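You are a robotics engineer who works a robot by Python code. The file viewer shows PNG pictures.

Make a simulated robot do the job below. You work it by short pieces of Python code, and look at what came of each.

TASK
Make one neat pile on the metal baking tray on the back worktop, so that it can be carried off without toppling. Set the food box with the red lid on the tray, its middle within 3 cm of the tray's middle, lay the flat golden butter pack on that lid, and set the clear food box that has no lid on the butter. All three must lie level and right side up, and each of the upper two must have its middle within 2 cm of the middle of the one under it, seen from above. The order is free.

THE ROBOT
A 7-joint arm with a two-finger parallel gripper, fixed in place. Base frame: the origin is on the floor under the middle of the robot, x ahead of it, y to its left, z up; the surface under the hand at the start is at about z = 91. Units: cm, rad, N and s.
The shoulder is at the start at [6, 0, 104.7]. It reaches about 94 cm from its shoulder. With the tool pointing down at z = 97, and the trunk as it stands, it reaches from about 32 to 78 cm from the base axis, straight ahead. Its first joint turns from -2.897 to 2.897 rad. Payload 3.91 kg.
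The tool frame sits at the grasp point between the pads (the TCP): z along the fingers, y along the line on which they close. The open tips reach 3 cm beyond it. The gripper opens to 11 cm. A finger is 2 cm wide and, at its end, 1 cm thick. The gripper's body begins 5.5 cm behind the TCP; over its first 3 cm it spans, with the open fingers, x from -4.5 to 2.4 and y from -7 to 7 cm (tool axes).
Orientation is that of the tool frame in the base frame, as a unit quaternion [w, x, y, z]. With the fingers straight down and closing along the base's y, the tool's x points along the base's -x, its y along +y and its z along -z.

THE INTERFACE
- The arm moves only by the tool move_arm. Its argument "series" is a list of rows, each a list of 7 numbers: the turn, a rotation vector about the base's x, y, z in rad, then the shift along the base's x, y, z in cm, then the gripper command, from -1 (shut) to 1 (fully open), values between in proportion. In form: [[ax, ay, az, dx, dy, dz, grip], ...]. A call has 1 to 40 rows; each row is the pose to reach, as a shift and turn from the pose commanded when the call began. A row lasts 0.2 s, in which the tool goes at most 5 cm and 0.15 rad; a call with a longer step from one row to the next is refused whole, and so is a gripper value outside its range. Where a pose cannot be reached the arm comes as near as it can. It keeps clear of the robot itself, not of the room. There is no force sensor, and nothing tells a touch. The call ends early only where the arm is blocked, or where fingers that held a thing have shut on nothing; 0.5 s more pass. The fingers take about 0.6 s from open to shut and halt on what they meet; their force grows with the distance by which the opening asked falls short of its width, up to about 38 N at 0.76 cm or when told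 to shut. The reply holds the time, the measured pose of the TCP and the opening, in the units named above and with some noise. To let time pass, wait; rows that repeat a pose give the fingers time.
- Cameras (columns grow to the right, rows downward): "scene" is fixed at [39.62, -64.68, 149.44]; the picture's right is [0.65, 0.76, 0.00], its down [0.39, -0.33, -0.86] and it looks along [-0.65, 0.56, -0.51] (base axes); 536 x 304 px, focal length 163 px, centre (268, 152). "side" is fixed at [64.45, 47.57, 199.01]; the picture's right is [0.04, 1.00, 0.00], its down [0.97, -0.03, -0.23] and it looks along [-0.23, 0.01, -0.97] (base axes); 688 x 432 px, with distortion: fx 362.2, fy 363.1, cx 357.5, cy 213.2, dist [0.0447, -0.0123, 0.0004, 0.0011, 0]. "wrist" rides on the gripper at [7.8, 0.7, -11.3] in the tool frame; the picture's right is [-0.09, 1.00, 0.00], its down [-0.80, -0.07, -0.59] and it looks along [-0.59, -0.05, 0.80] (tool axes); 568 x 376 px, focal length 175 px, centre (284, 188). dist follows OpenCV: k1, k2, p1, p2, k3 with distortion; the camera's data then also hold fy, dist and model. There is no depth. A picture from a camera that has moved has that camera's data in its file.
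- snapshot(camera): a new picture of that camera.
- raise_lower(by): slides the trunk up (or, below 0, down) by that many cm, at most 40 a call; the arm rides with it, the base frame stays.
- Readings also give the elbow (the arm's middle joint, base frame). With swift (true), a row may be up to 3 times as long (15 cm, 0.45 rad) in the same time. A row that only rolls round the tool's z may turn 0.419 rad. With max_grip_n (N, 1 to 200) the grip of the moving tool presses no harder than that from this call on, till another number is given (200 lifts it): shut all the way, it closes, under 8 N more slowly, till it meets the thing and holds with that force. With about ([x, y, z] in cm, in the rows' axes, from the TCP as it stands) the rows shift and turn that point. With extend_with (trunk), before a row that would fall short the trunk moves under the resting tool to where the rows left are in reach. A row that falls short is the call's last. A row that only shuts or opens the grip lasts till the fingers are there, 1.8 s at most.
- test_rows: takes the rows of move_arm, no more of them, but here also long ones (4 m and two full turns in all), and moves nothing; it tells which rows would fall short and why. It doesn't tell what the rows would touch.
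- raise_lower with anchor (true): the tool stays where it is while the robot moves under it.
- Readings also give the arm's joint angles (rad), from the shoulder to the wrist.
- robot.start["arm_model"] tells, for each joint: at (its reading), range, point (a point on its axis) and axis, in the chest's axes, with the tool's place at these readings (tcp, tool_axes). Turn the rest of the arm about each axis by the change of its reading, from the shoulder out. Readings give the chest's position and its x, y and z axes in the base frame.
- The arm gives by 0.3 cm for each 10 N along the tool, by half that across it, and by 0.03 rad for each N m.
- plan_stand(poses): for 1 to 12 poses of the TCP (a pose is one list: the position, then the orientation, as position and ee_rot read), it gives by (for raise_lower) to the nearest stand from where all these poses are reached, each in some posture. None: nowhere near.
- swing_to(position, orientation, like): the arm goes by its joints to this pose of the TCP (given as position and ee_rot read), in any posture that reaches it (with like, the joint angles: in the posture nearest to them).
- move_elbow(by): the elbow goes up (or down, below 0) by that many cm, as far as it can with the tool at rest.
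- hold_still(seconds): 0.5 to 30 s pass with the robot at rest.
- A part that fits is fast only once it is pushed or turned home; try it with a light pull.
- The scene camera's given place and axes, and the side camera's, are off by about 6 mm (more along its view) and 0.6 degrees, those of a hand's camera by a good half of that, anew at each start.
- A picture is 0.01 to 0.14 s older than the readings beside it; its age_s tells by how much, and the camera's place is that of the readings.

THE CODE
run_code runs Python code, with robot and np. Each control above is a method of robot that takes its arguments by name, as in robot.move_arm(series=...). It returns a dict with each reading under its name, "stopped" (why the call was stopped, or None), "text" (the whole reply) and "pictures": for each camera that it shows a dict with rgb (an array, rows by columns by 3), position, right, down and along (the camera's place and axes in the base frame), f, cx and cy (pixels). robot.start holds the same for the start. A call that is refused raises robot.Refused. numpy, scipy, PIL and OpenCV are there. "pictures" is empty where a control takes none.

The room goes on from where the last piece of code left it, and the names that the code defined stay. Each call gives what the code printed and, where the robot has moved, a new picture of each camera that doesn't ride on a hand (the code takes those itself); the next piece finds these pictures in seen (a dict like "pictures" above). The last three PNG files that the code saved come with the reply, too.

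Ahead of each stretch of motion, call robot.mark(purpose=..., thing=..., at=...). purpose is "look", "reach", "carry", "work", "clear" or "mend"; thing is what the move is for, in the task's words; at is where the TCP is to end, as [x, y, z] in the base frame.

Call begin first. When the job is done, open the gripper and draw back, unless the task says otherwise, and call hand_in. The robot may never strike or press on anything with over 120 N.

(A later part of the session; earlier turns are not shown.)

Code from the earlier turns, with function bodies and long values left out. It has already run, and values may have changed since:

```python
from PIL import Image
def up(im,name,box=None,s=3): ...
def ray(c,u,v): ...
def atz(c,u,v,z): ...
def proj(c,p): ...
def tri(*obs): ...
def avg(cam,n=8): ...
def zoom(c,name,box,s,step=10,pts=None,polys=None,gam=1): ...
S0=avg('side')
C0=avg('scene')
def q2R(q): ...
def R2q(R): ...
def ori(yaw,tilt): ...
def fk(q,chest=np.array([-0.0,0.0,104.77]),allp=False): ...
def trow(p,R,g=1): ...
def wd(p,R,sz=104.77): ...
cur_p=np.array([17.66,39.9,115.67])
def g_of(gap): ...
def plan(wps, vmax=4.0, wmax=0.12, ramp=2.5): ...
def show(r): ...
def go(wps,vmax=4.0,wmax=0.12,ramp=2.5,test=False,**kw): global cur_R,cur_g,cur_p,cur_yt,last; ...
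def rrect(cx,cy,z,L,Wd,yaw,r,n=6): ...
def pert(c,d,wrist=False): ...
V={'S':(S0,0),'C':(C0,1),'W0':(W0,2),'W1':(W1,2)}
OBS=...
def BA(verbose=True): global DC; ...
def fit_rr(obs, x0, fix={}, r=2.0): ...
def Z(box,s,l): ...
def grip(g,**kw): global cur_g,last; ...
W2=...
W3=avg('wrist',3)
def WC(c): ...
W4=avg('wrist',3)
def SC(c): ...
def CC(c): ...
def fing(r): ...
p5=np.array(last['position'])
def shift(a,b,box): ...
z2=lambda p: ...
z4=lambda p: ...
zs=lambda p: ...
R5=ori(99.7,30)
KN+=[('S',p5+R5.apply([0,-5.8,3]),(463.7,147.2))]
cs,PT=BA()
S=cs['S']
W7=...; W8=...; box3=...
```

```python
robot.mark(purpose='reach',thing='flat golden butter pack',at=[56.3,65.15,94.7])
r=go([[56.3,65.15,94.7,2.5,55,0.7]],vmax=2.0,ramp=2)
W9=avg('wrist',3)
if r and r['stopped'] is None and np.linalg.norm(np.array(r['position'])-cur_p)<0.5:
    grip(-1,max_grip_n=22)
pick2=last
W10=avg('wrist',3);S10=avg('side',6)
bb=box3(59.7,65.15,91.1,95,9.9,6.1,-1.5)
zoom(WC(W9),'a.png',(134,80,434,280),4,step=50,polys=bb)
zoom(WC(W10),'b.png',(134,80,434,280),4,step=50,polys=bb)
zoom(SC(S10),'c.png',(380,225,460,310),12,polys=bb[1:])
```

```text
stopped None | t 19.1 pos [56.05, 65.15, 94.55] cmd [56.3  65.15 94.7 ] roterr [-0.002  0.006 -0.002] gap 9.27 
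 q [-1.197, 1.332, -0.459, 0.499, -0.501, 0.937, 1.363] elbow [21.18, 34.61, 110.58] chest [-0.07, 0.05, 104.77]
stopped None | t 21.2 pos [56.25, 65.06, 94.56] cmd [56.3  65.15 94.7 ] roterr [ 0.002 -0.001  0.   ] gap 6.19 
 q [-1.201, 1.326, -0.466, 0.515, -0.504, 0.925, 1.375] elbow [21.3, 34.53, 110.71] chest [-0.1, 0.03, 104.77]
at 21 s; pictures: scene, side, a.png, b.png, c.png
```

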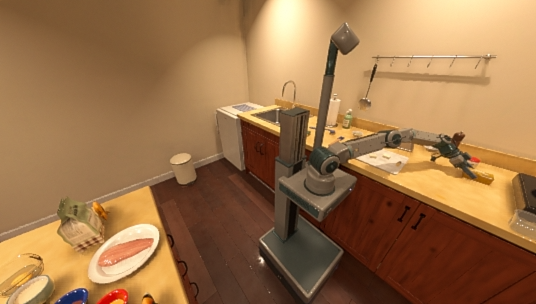

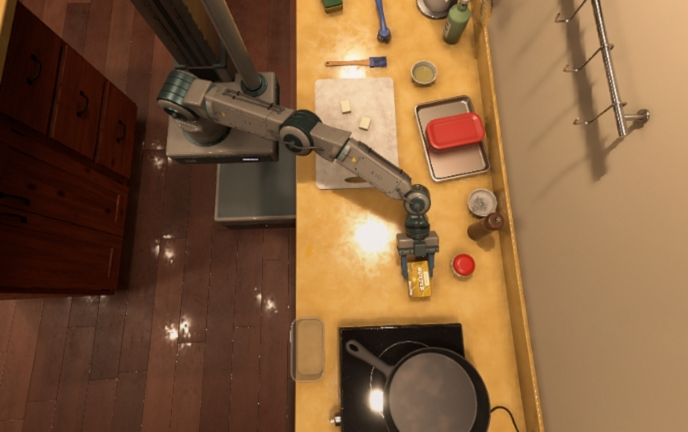

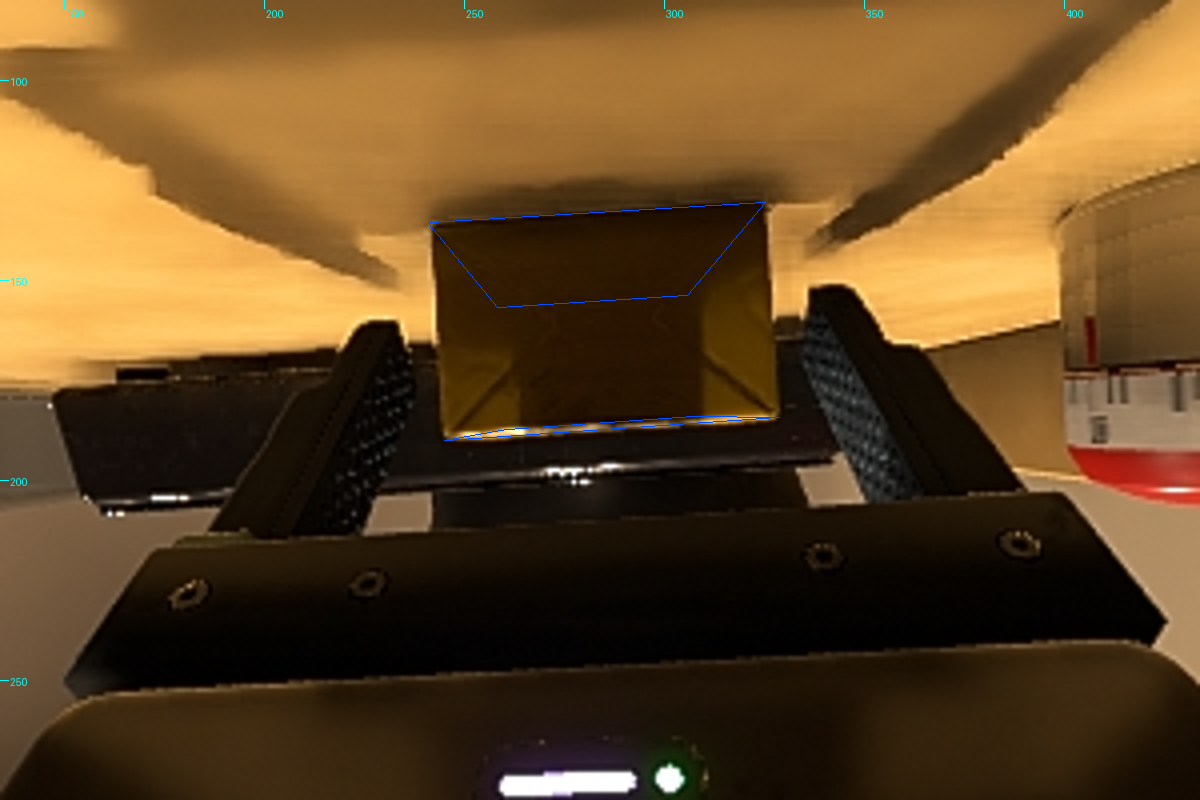

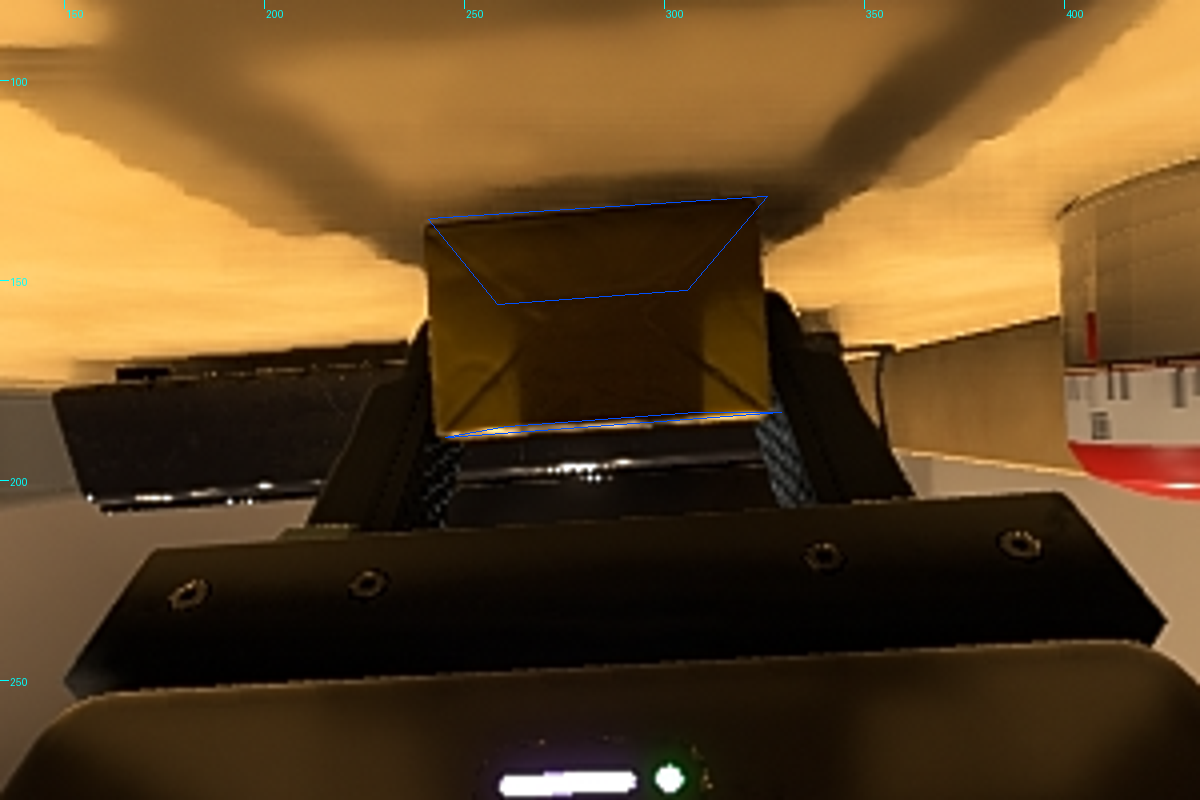

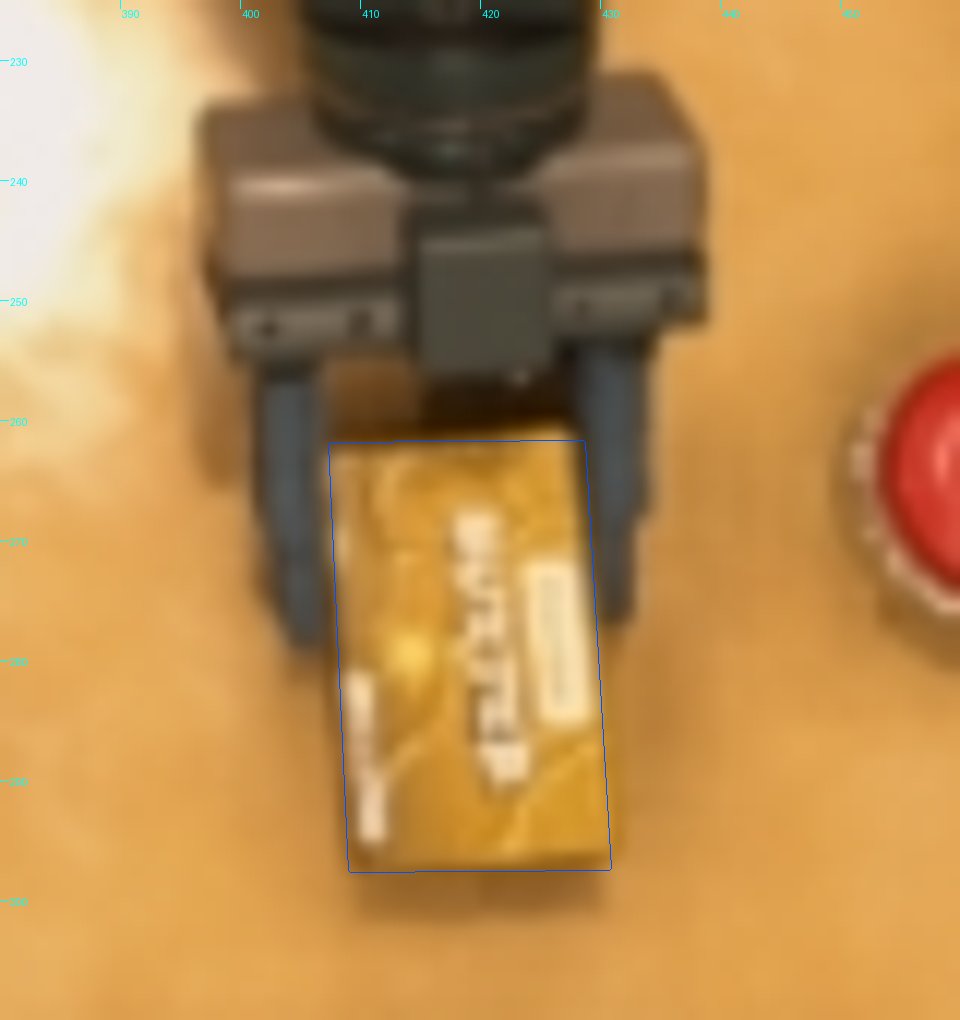

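```python
robot.mark(purpose='carry',thing='flat golden butter pack',at=[16.35,76.1,101.6])
go([[55.3,64.8,98.5,3,55,-1],[37,66,105.5,50,55,-1],[16.35,76.1,104.0,100.5,55,-1]],wmax=0.125)
W11=avg('wrist',3);S11=avg('side',6);C11=avg('scene',6);hov2=last
def held(r0,r1,P):
    R0=q2R(r0['ee_rot']);R1=q2R(r1['ee_rot']);return [(R1*R0.inv()).apply(np.array(p)-r0['position'])+r1['position'] for p in P]
bb0=box3(59.6,65.1,91.1,95,9.9,6.1,1.3)
lidp=[rrect(15.8,79.42,98.15,17.2,9.53,99.5,2.97)]
zoom(WC(W11),'a.png',(134,30,434,230),4,step=50,polys=held(pick2,last,bb0)+lidp)
zoom(SC(S11),'b.png',(400,85,500,165),11,polys=held(pick2,last,bb0)[1:]+lidp)
print(shift(W10,W11,(230,120,340,200)))
zoom(CC(C11),'c.png',(365,105,425,160),16)
```

```text
stopped None | t 25.2 pos [16.19, 76.19, 103.96] cmd [ 16.35  76.1  104.  ] roterr [-0.005 -0.    -0.003] gap 6.16 
 q [-0.826, 0.97, 0.979, 1.333, -1.045, 0.305, 0.281] elbow [26.01, 25.92, 124.53] chest [0.1, 0.11, 104.64]
((0.06696742543225298, 0.24206675670382793), 0.5825777892271677)
at 25 s; pictures: scene, side, a.png, b.png, c.png
```

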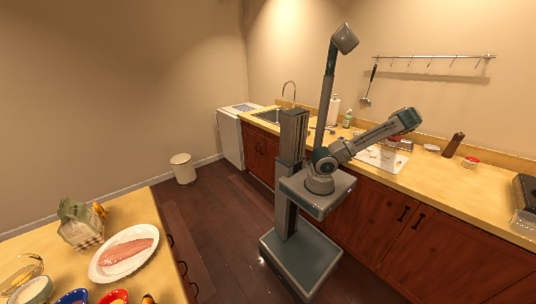

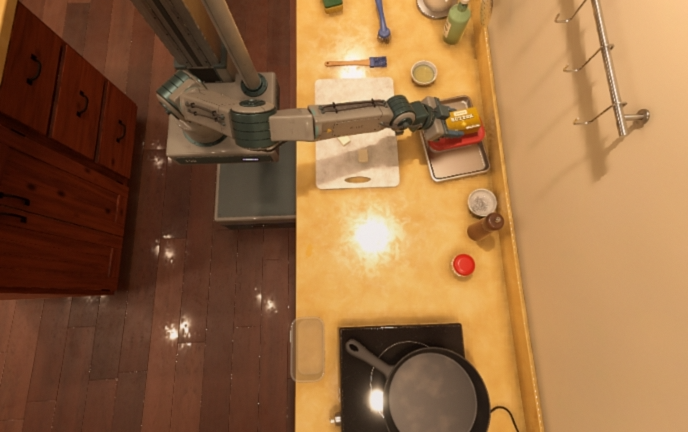

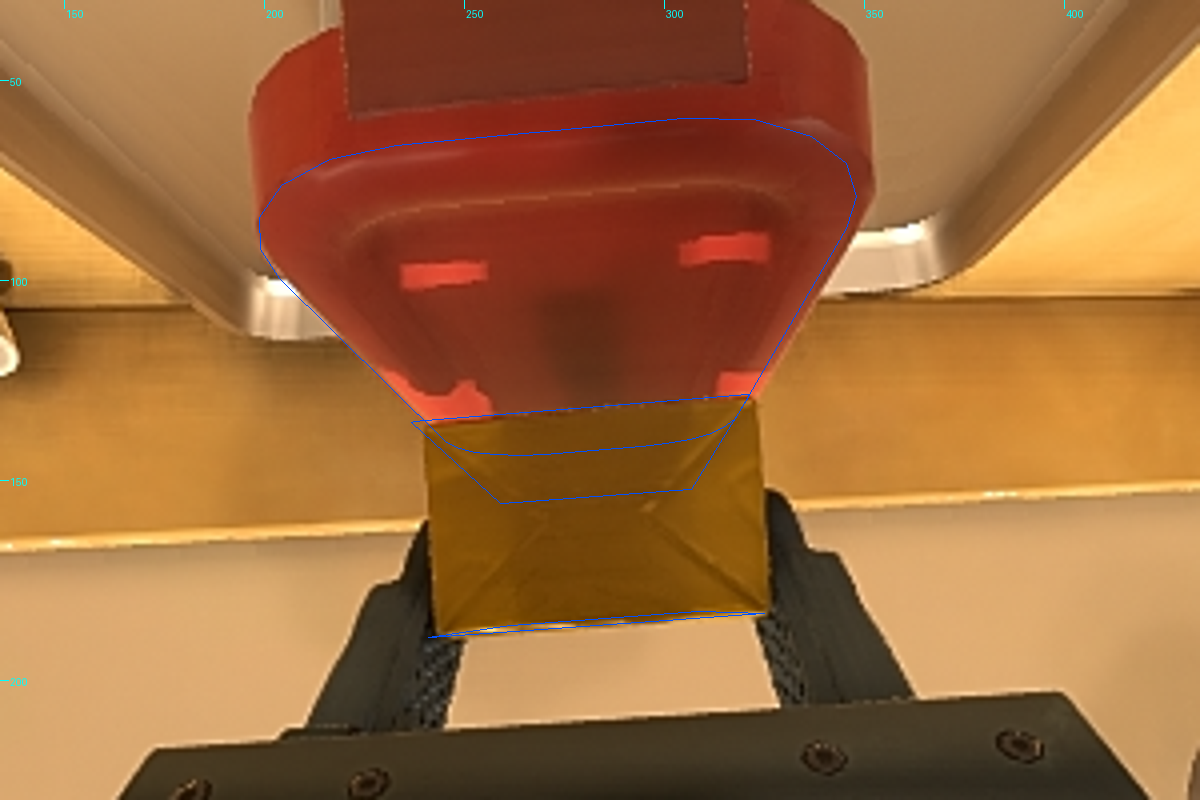

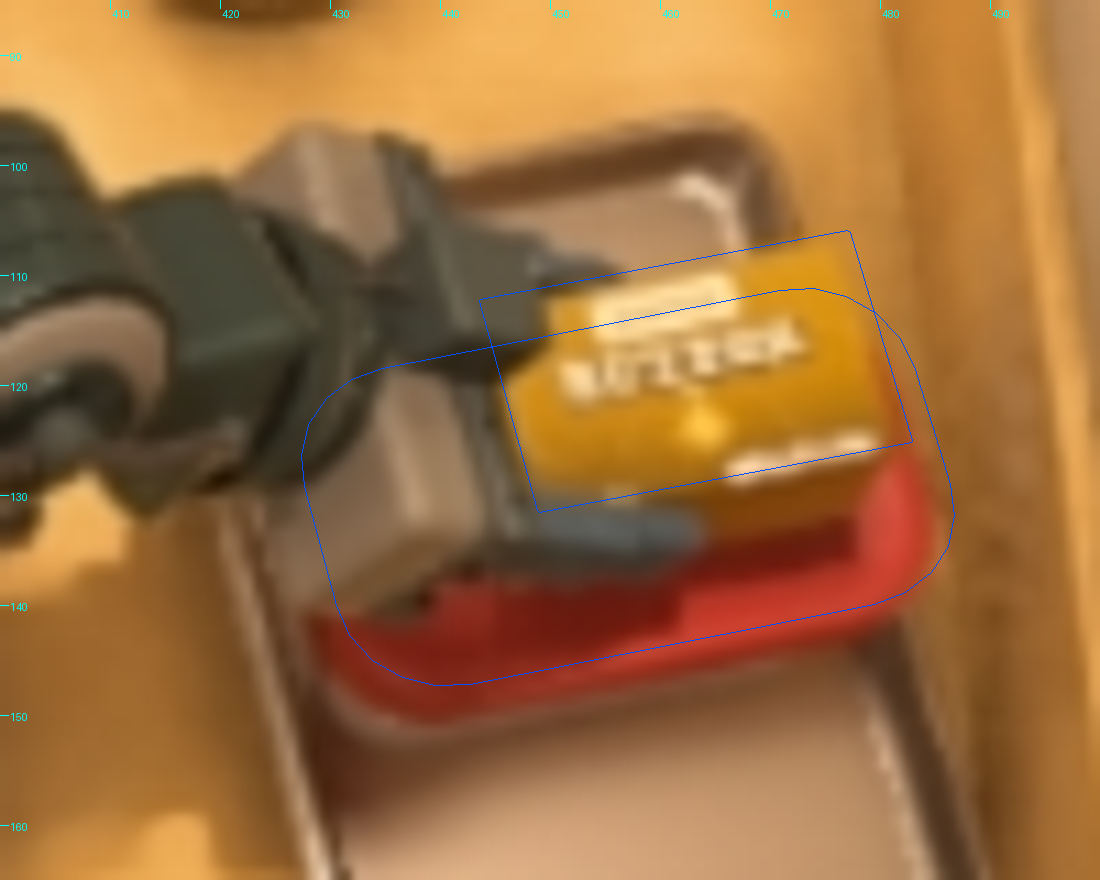

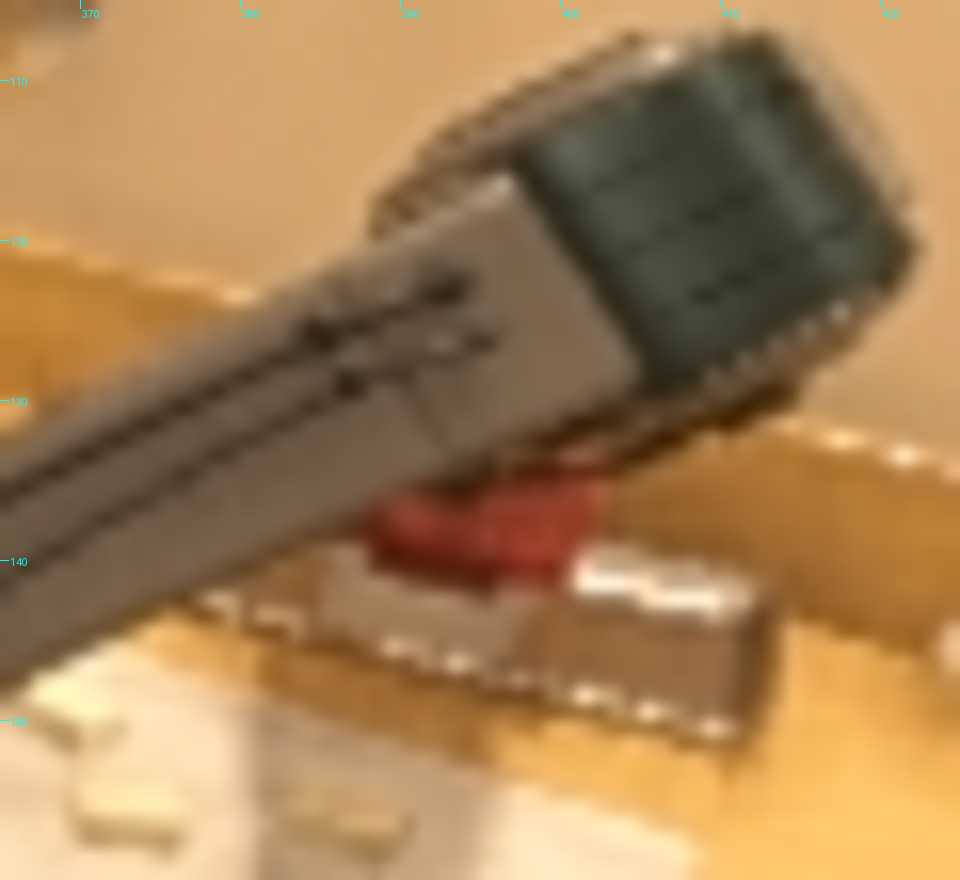

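```python
robot.mark(purpose='carry',thing='flat golden butter pack',at=[16.4,76.05,101.5])
go([[16.4,76.05,101.5,100.5,55,-1]],vmax=1.0,ramp=2)
W12=avg('wrist',4);S12=avg('side',6);place2=last
zoom(WC(W12),'a.png',(164,70,404,230),5,step=50,gam=0.7)
print(shift(W11,W12,(230,140,340,200)))
I=Image.new('RGB',(1200,1000));I.paste(zoom(W11,None,(220,120,340,203),6,gam=.7),(0,0));I.paste(zoom(W12,None,(220,120,340,203),6,gam=.7),(0,500));I.crop((0,0,720,1000)).save('b.png')
zoom(SC(S12),'c.png',(400,85,500,165),11)
```

```text
stopped None | t 26.5 pos [16.29, 76.0, 101.47] cmd [ 16.4   76.05 101.5 ] roterr [-0.001  0.001 -0.001] gap 6.16 
 q [-0.848, 0.977, 0.909, 1.356, -1.07, 0.234, 0.325] elbow [25.6, 26.57, 124.0] chest [0.08, 0.1, 104.64]
((-0.0005022743398654939, -0.08622431545638776), 0.9246822375721402)
at 26 s; pictures: scene, side, a.png, b.png, c.png
```

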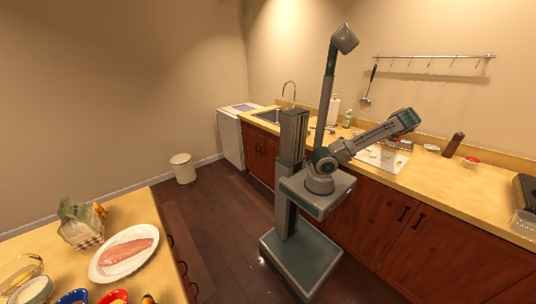

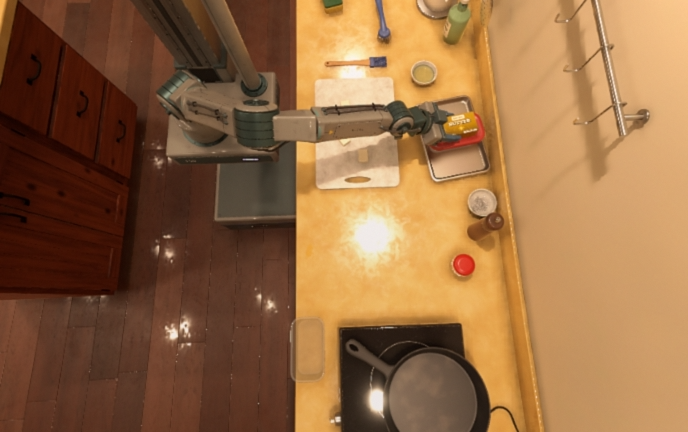

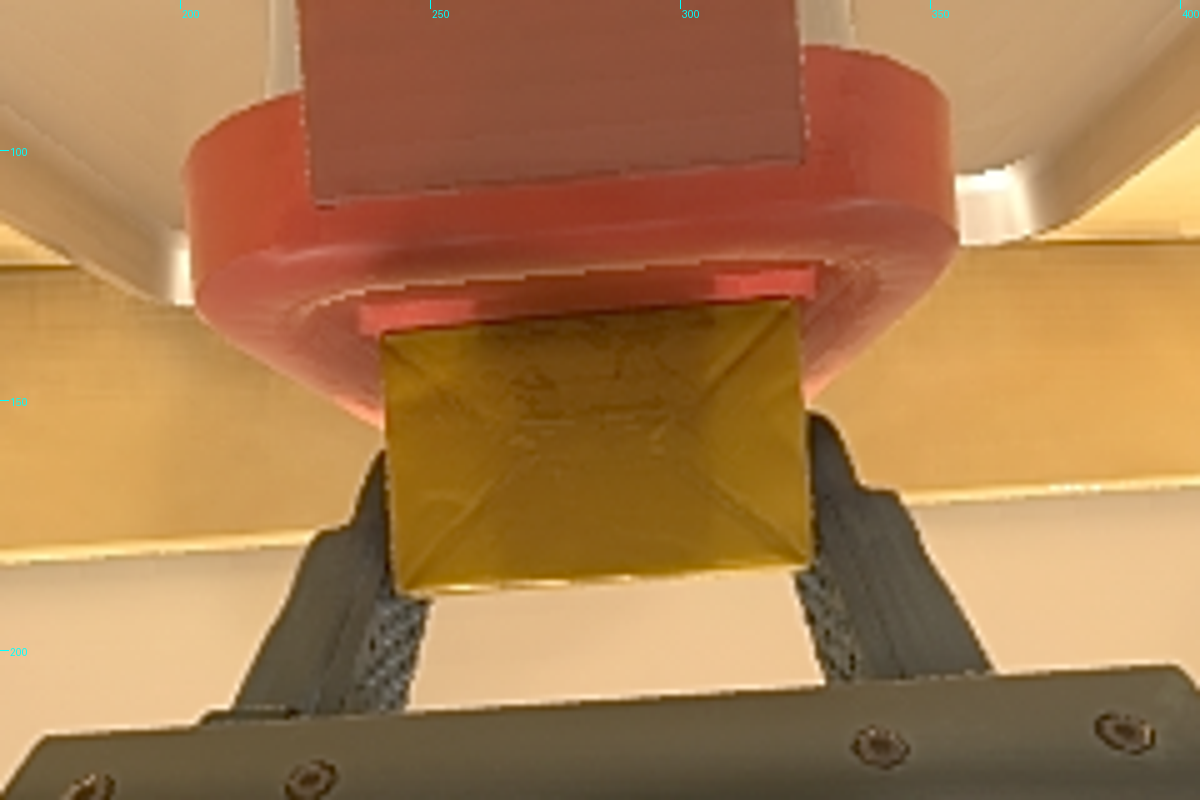

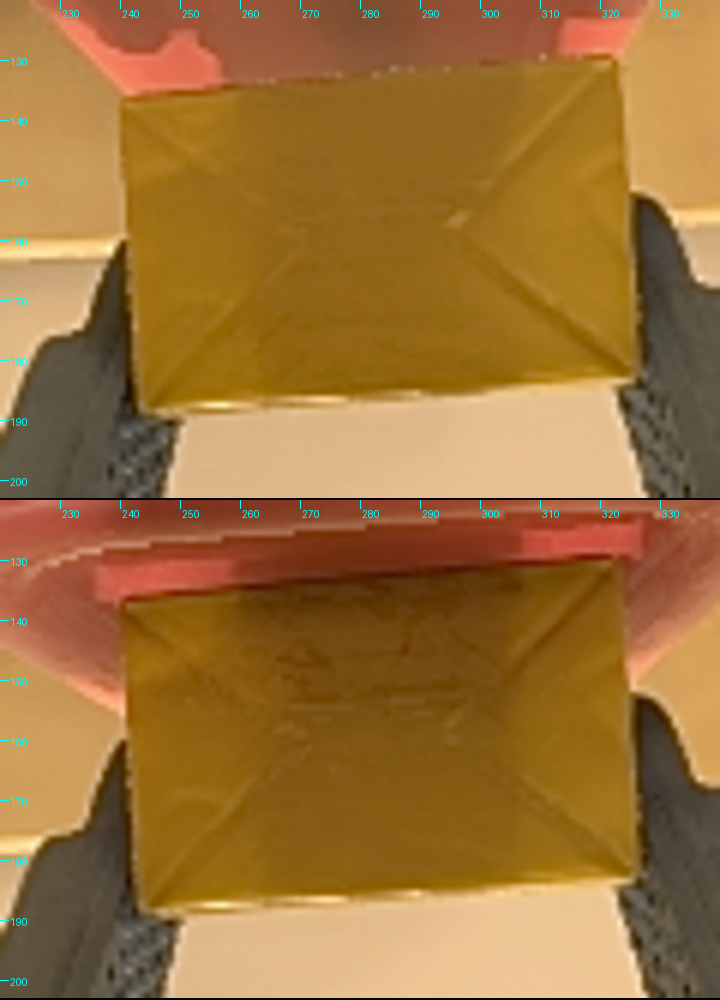

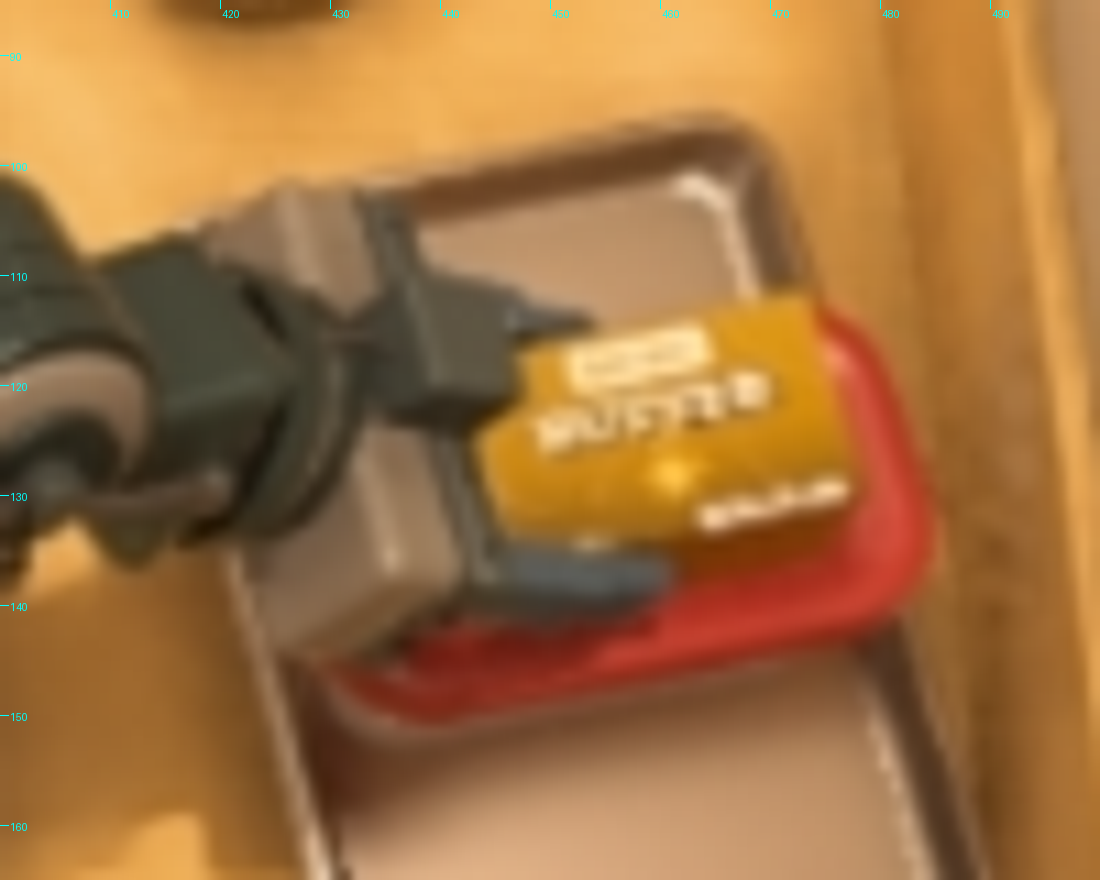

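```python
w7,w11,w12=WC(W7),WC(W11),WC(W12)
z7=lambda l:Z((84,0),3,l);z11=lambda l:Z((134,30),4,l);z12=lambda l:Z((164,70),5,l)
print(tri((w7,*z7([(469,230)])[0]),(w11,*z11([(349,119)])[0]),(w12,*z12([(313,207)])[0])))
print(tri((w7,*z7([(680,212)])[0]),(w11,*z11([(749,82)])[0]),(w12,*z12([(804,164)])[0])))
o=[(w7,z7([(415,330),(454,412),(510,525),(580,551),(650,546),(712,505),(738,390),(758,320)])),(w11,z11([(300,303),(385,378),(420,410),(765,385),(830,275),(862,217)])),(w12,z12([(240,350),(350,412),(830,375),(910,298)]))]
fit_rr(o,[15.8,79.42,98.15,17.2,9.53,99.5,2.97],{'r':2.97,'L':17.0})
print([atz(w12,*q,98.0).round(2) for q in z12([(382,333),(797,296)])])
print([atz(w12,*q,98.3).round(2) for q in z12([(450,283),(700,262)])],[atz(w11,*q,98.3).round(2) for q in z11([(450,207),(700,184)])])
zoom(W12,'a.png',(200,100,360,170),8,gam=.6)
zoom(W3,'b.png',(165,70,390,220),5,gam=.6)
```

```text
(array([19.47, 71.25, 97.78]), [0.04, 0.08, 0.11])
(array([14.61, 70.48, 97.77]), [0.06, 0.03, 0.07])
{'cx': 15.59, 'cy': 79.47, 'z': 98.15, 'W': 9.55, 'yaw': 100.02, 'r': 2.97, 'L': 17.0} rms 0.76
[array([19.12, 74.97, 98.  ]), array([13.35, 73.91, 98.  ])]
[array([18.08, 71.99, 98.3 ]), array([15.36, 71.55, 98.3 ])] [array([18.42, 72.29, 98.3 ]), array([14.93, 71.71, 98.3 ])]
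at 26 s; pictures: a.png, b.png
```

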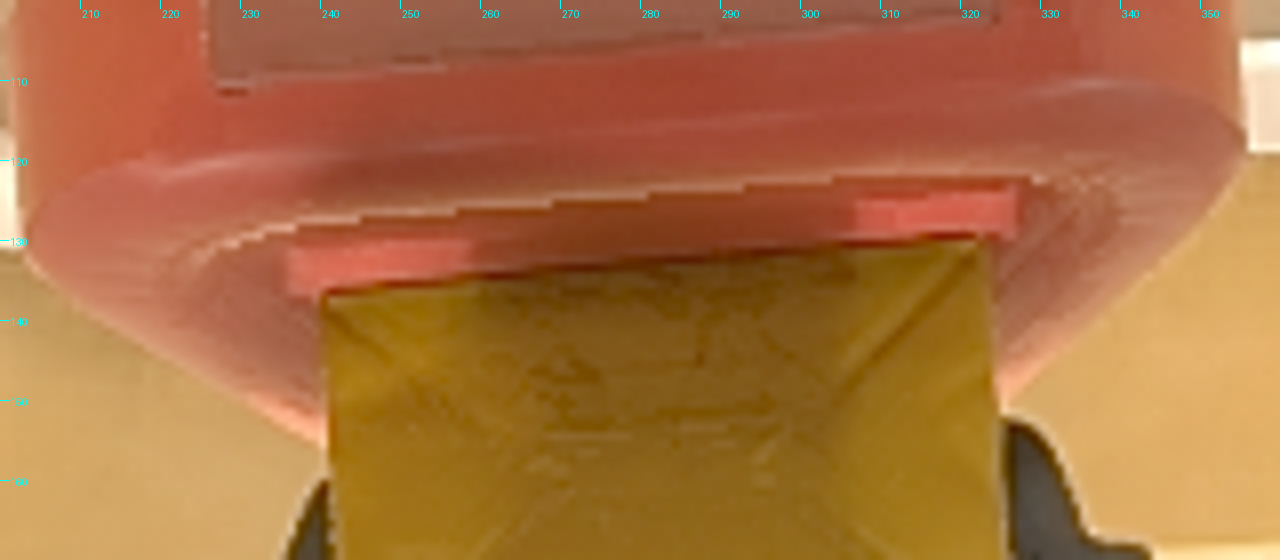

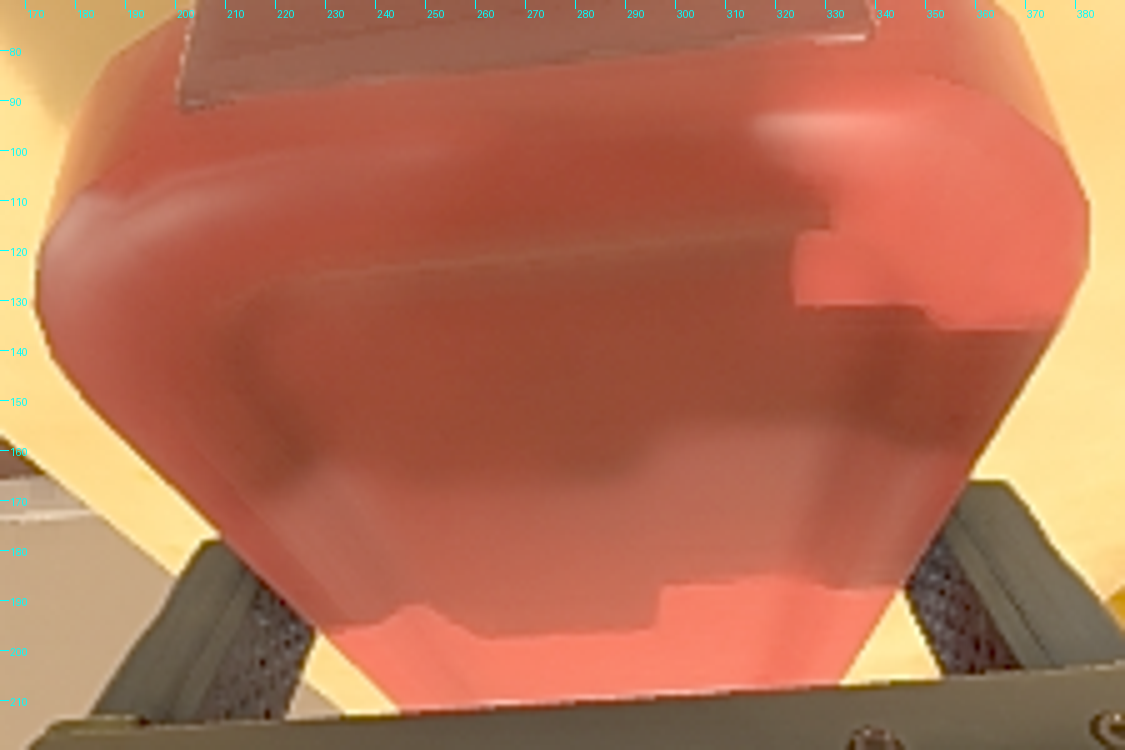

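```python
robot.mark(purpose='carry',thing='flat golden butter pack',at=[16.35,76.05,101.3])
go([[16.35,76.05,101.3,100.5,55,-1]],vmax=1.0,ramp=1)
W13=avg('wrist',4);place2=last
print(shift(W12,W13,(230,140,340,200)))
robot.mark(purpose='clear',thing='flat golden butter pack',at=[17.5,70.0,106.0])
grip(0.7)
W14=avg('wrist',4)
print(shift(W13,W14,(245,140,322,200)))
I=Image.new('RGB',(1200,1200));I.paste(zoom(W13,None,(184,100,384,200),6,gam=.7),(0,0));I.paste(zoom(W14,None,(184,100,384,200),6,gam=.7),(0,600));I.save('a.png')
cS=Z((275,305),12,[(180,380),(184,600),(186,820),(215,893),(330,930),(450,926),(565,878),(598,750),(596,500),(593,300),(560,180),(450,143),(330,147),(215,205)])
for z in (96,97,98): CL=fit_rr([(S,cS)],[76.5,33.7,96,16.3,9.3,0,2.5],{'z':z})
pls=[rrect(76.3,33.8,z,16.2,9.2,-0.5,2.6) for z in (97.3,)]+[rrect(76.3,33.8,91.1,14,7,-.5,1.8)]
zoom(WC(W8),'b.png',(60,120,200,210),8,polys=pls)
zoom(CC(C0),'c.png',(490,195,536,250),16,polys=pls)
```

```text
stopped None | t 26.9 pos [16.3, 76.01, 101.46] cmd [ 16.35  76.05 101.3 ] roterr [ 0.001  0.003 -0.001] gap 6.16 
 q [-0.848, 0.977, 0.909, 1.356, -1.068, 0.232, 0.323] elbow [25.6, 26.57, 124.0] chest [0.08, 0.06, 104.64]
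((-0.008007265797324692, -0.006550642657163763), 1.0088460779190063)
stopped None | t 27.5 pos [16.36, 76.05, 101.19] cmd [ 16.35  76.05 101.3 ] roterr [ 0.001  0.003 -0.001] gap 9.4 
 q [-0.85, 0.979, 0.904, 1.356, -1.072, 0.227, 0.326] elbow [25.32, 26.35, 123.8] chest [0.08, 0.07, 104.63]
((5.848376063052989, 2.2880113241821824), 0.18278239091237386)
{'cx': 76.74, 'cy': 33.77, 'L': 16.21, 'W': 9.15, 'yaw': 0.11, 'r': 2.79, 'z': 96} rms 0.16
{'cx': 76.62, 'cy': 33.9, 'L': 16.05, 'W': 9.06, 'yaw': 0.11, 'r': 2.76, 'z': 97} rms 0.16
{'cx': 76.51, 'cy': 34.04, 'L': 15.9, 'W': 8.97, 'yaw': 0.11, 'r': 2.73, 'z': 98} rms 0.16
at 28 s; pictures: scene, side, a.png, b.png, c.png
```

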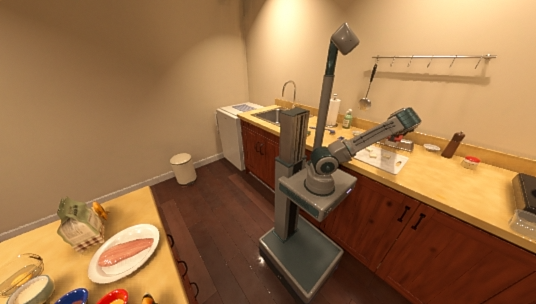

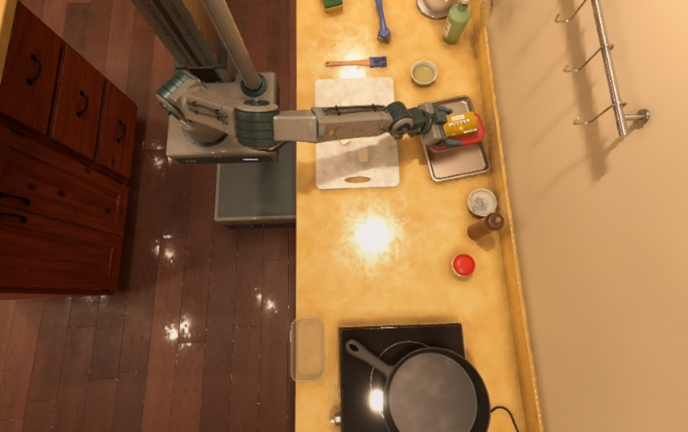

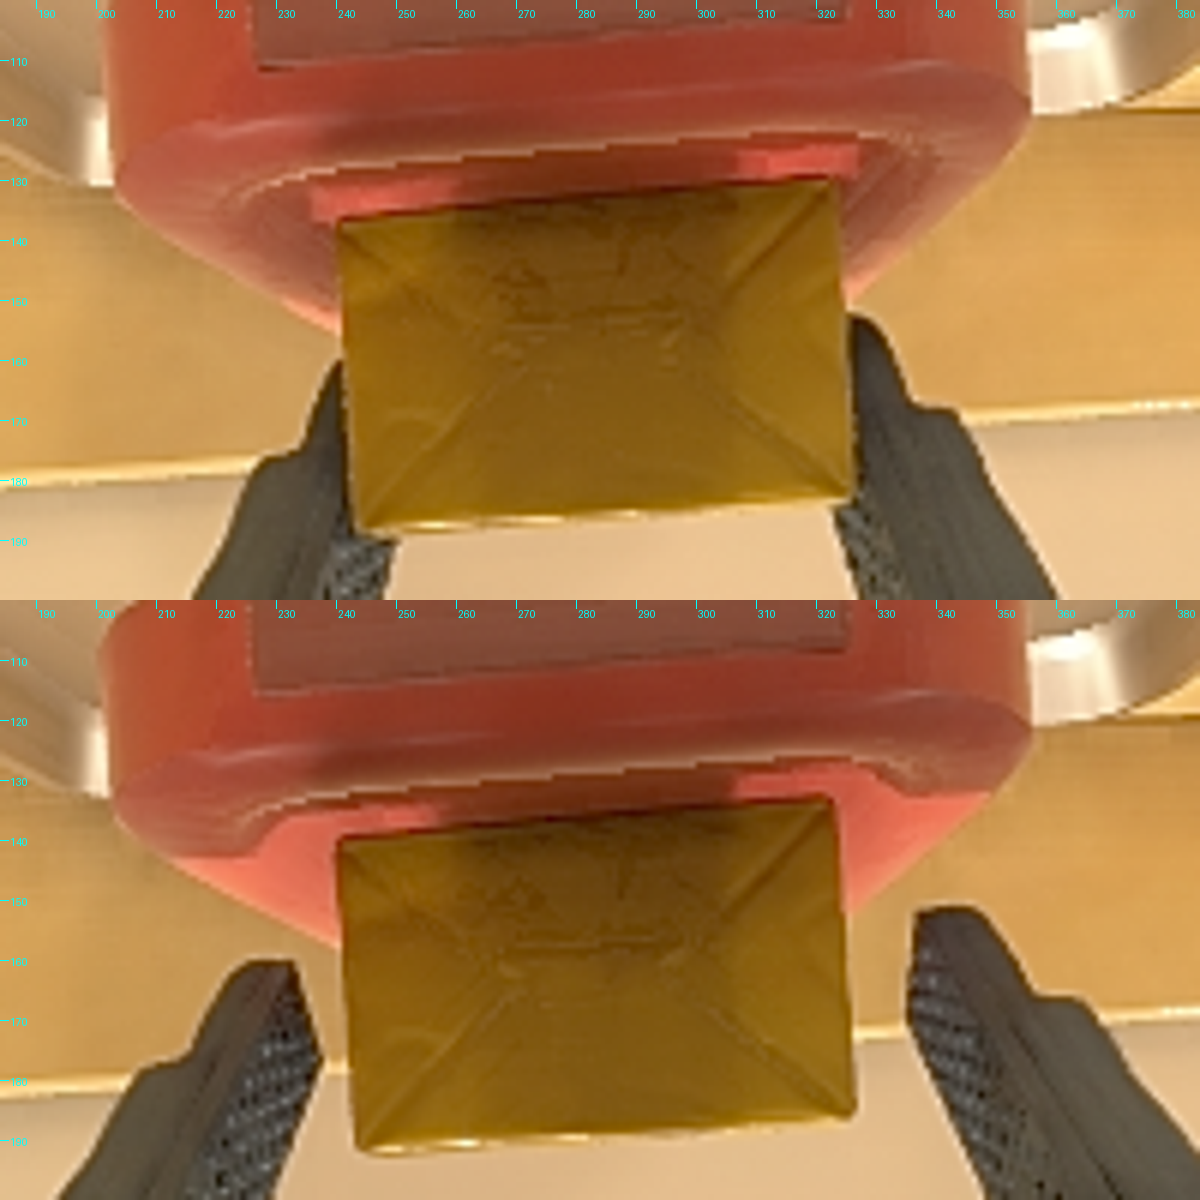

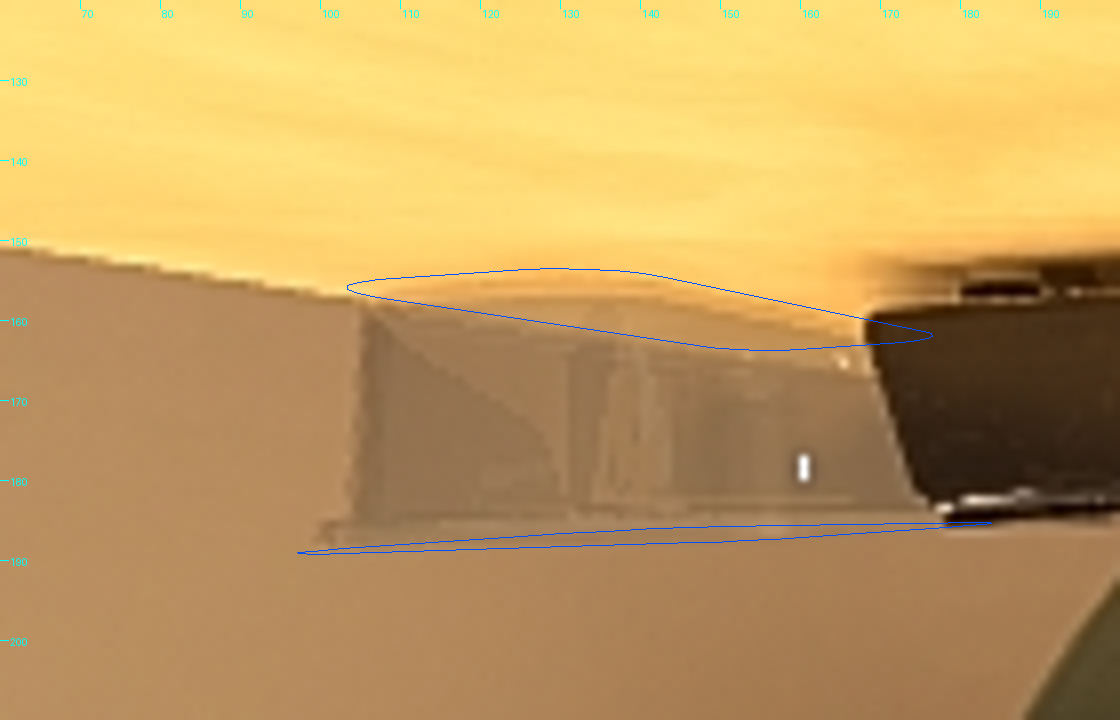

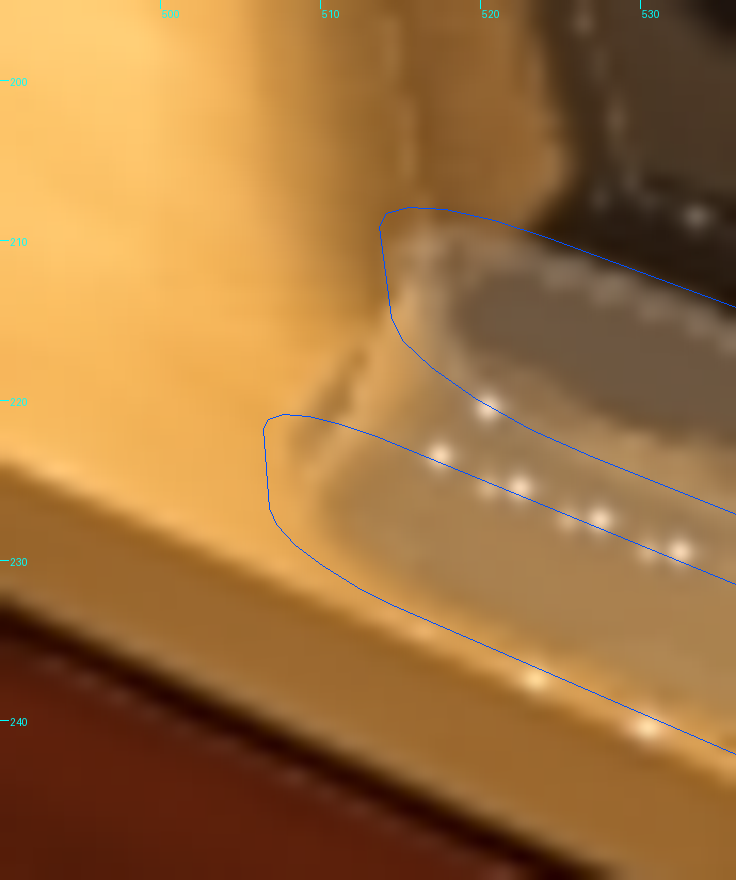

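```python
robot.mark(purpose='clear',thing='flat golden butter pack',at=[17.2,71.3,106.0])
go([[17.2,71.3,106.0,100.5,50,0.85]],vmax=3,ramp=1.5)
W15=avg('wrist',3)
robot.mark(purpose='reach',thing='clear food box that has no lid',at=[76.6,33.9,96.6])
go([[22,67.5,109,91,45,1],[50,51,110,43,40,1],[71.5,33.9,103.0,0,40,1]],vmax=4.5,wmax=0.135)
W16=avg('wrist',4);S16=avg('side',8);C16=avg('scene',6)
pls=[rrect(76.6,33.9,97.1,16.05,9.06,0,2.75),rrect(76.6,33.9,91.1,13.4,6.6,0,1.8)]
zoom(WC(W16),'a.png',(164,30,404,230),5,step=20,polys=pls)
zoom(SC(S16),'b.png',(395,80,510,195),9)
zoom(WC(W15),'c.png',(164,30,404,230),5,step=20,polys=box3(15.7,79.35,98.0,101.9,9.9,6.1,99.5))
```

```text
stopped None | t 28.7 pos [17.02, 71.34, 105.89] cmd [ 17.2  71.3 106. ] roterr [-0.001  0.002 -0.003] gap 10.08 
 q [-0.716, 0.873, 1.042, 1.466, -0.97, 0.382, 0.248] elbow [26.96, 22.34, 127.83] chest [0.09, 0.07, 104.63]
stopped None | t 32.8 pos [71.42, 33.86, 102.94] cmd [ 71.5  33.9 103. ] roterr [-0.001  0.004 -0.003] gap 10.98 
 q [-0.374, 0.785, 0.36, 1.236, -0.963, 0.745, 1.162] elbow [32.86, 11.98, 129.06] chest [0.05, -0.1, 104.77]
at 33 s; pictures: scene, side, a.png, b.png, c.png
```

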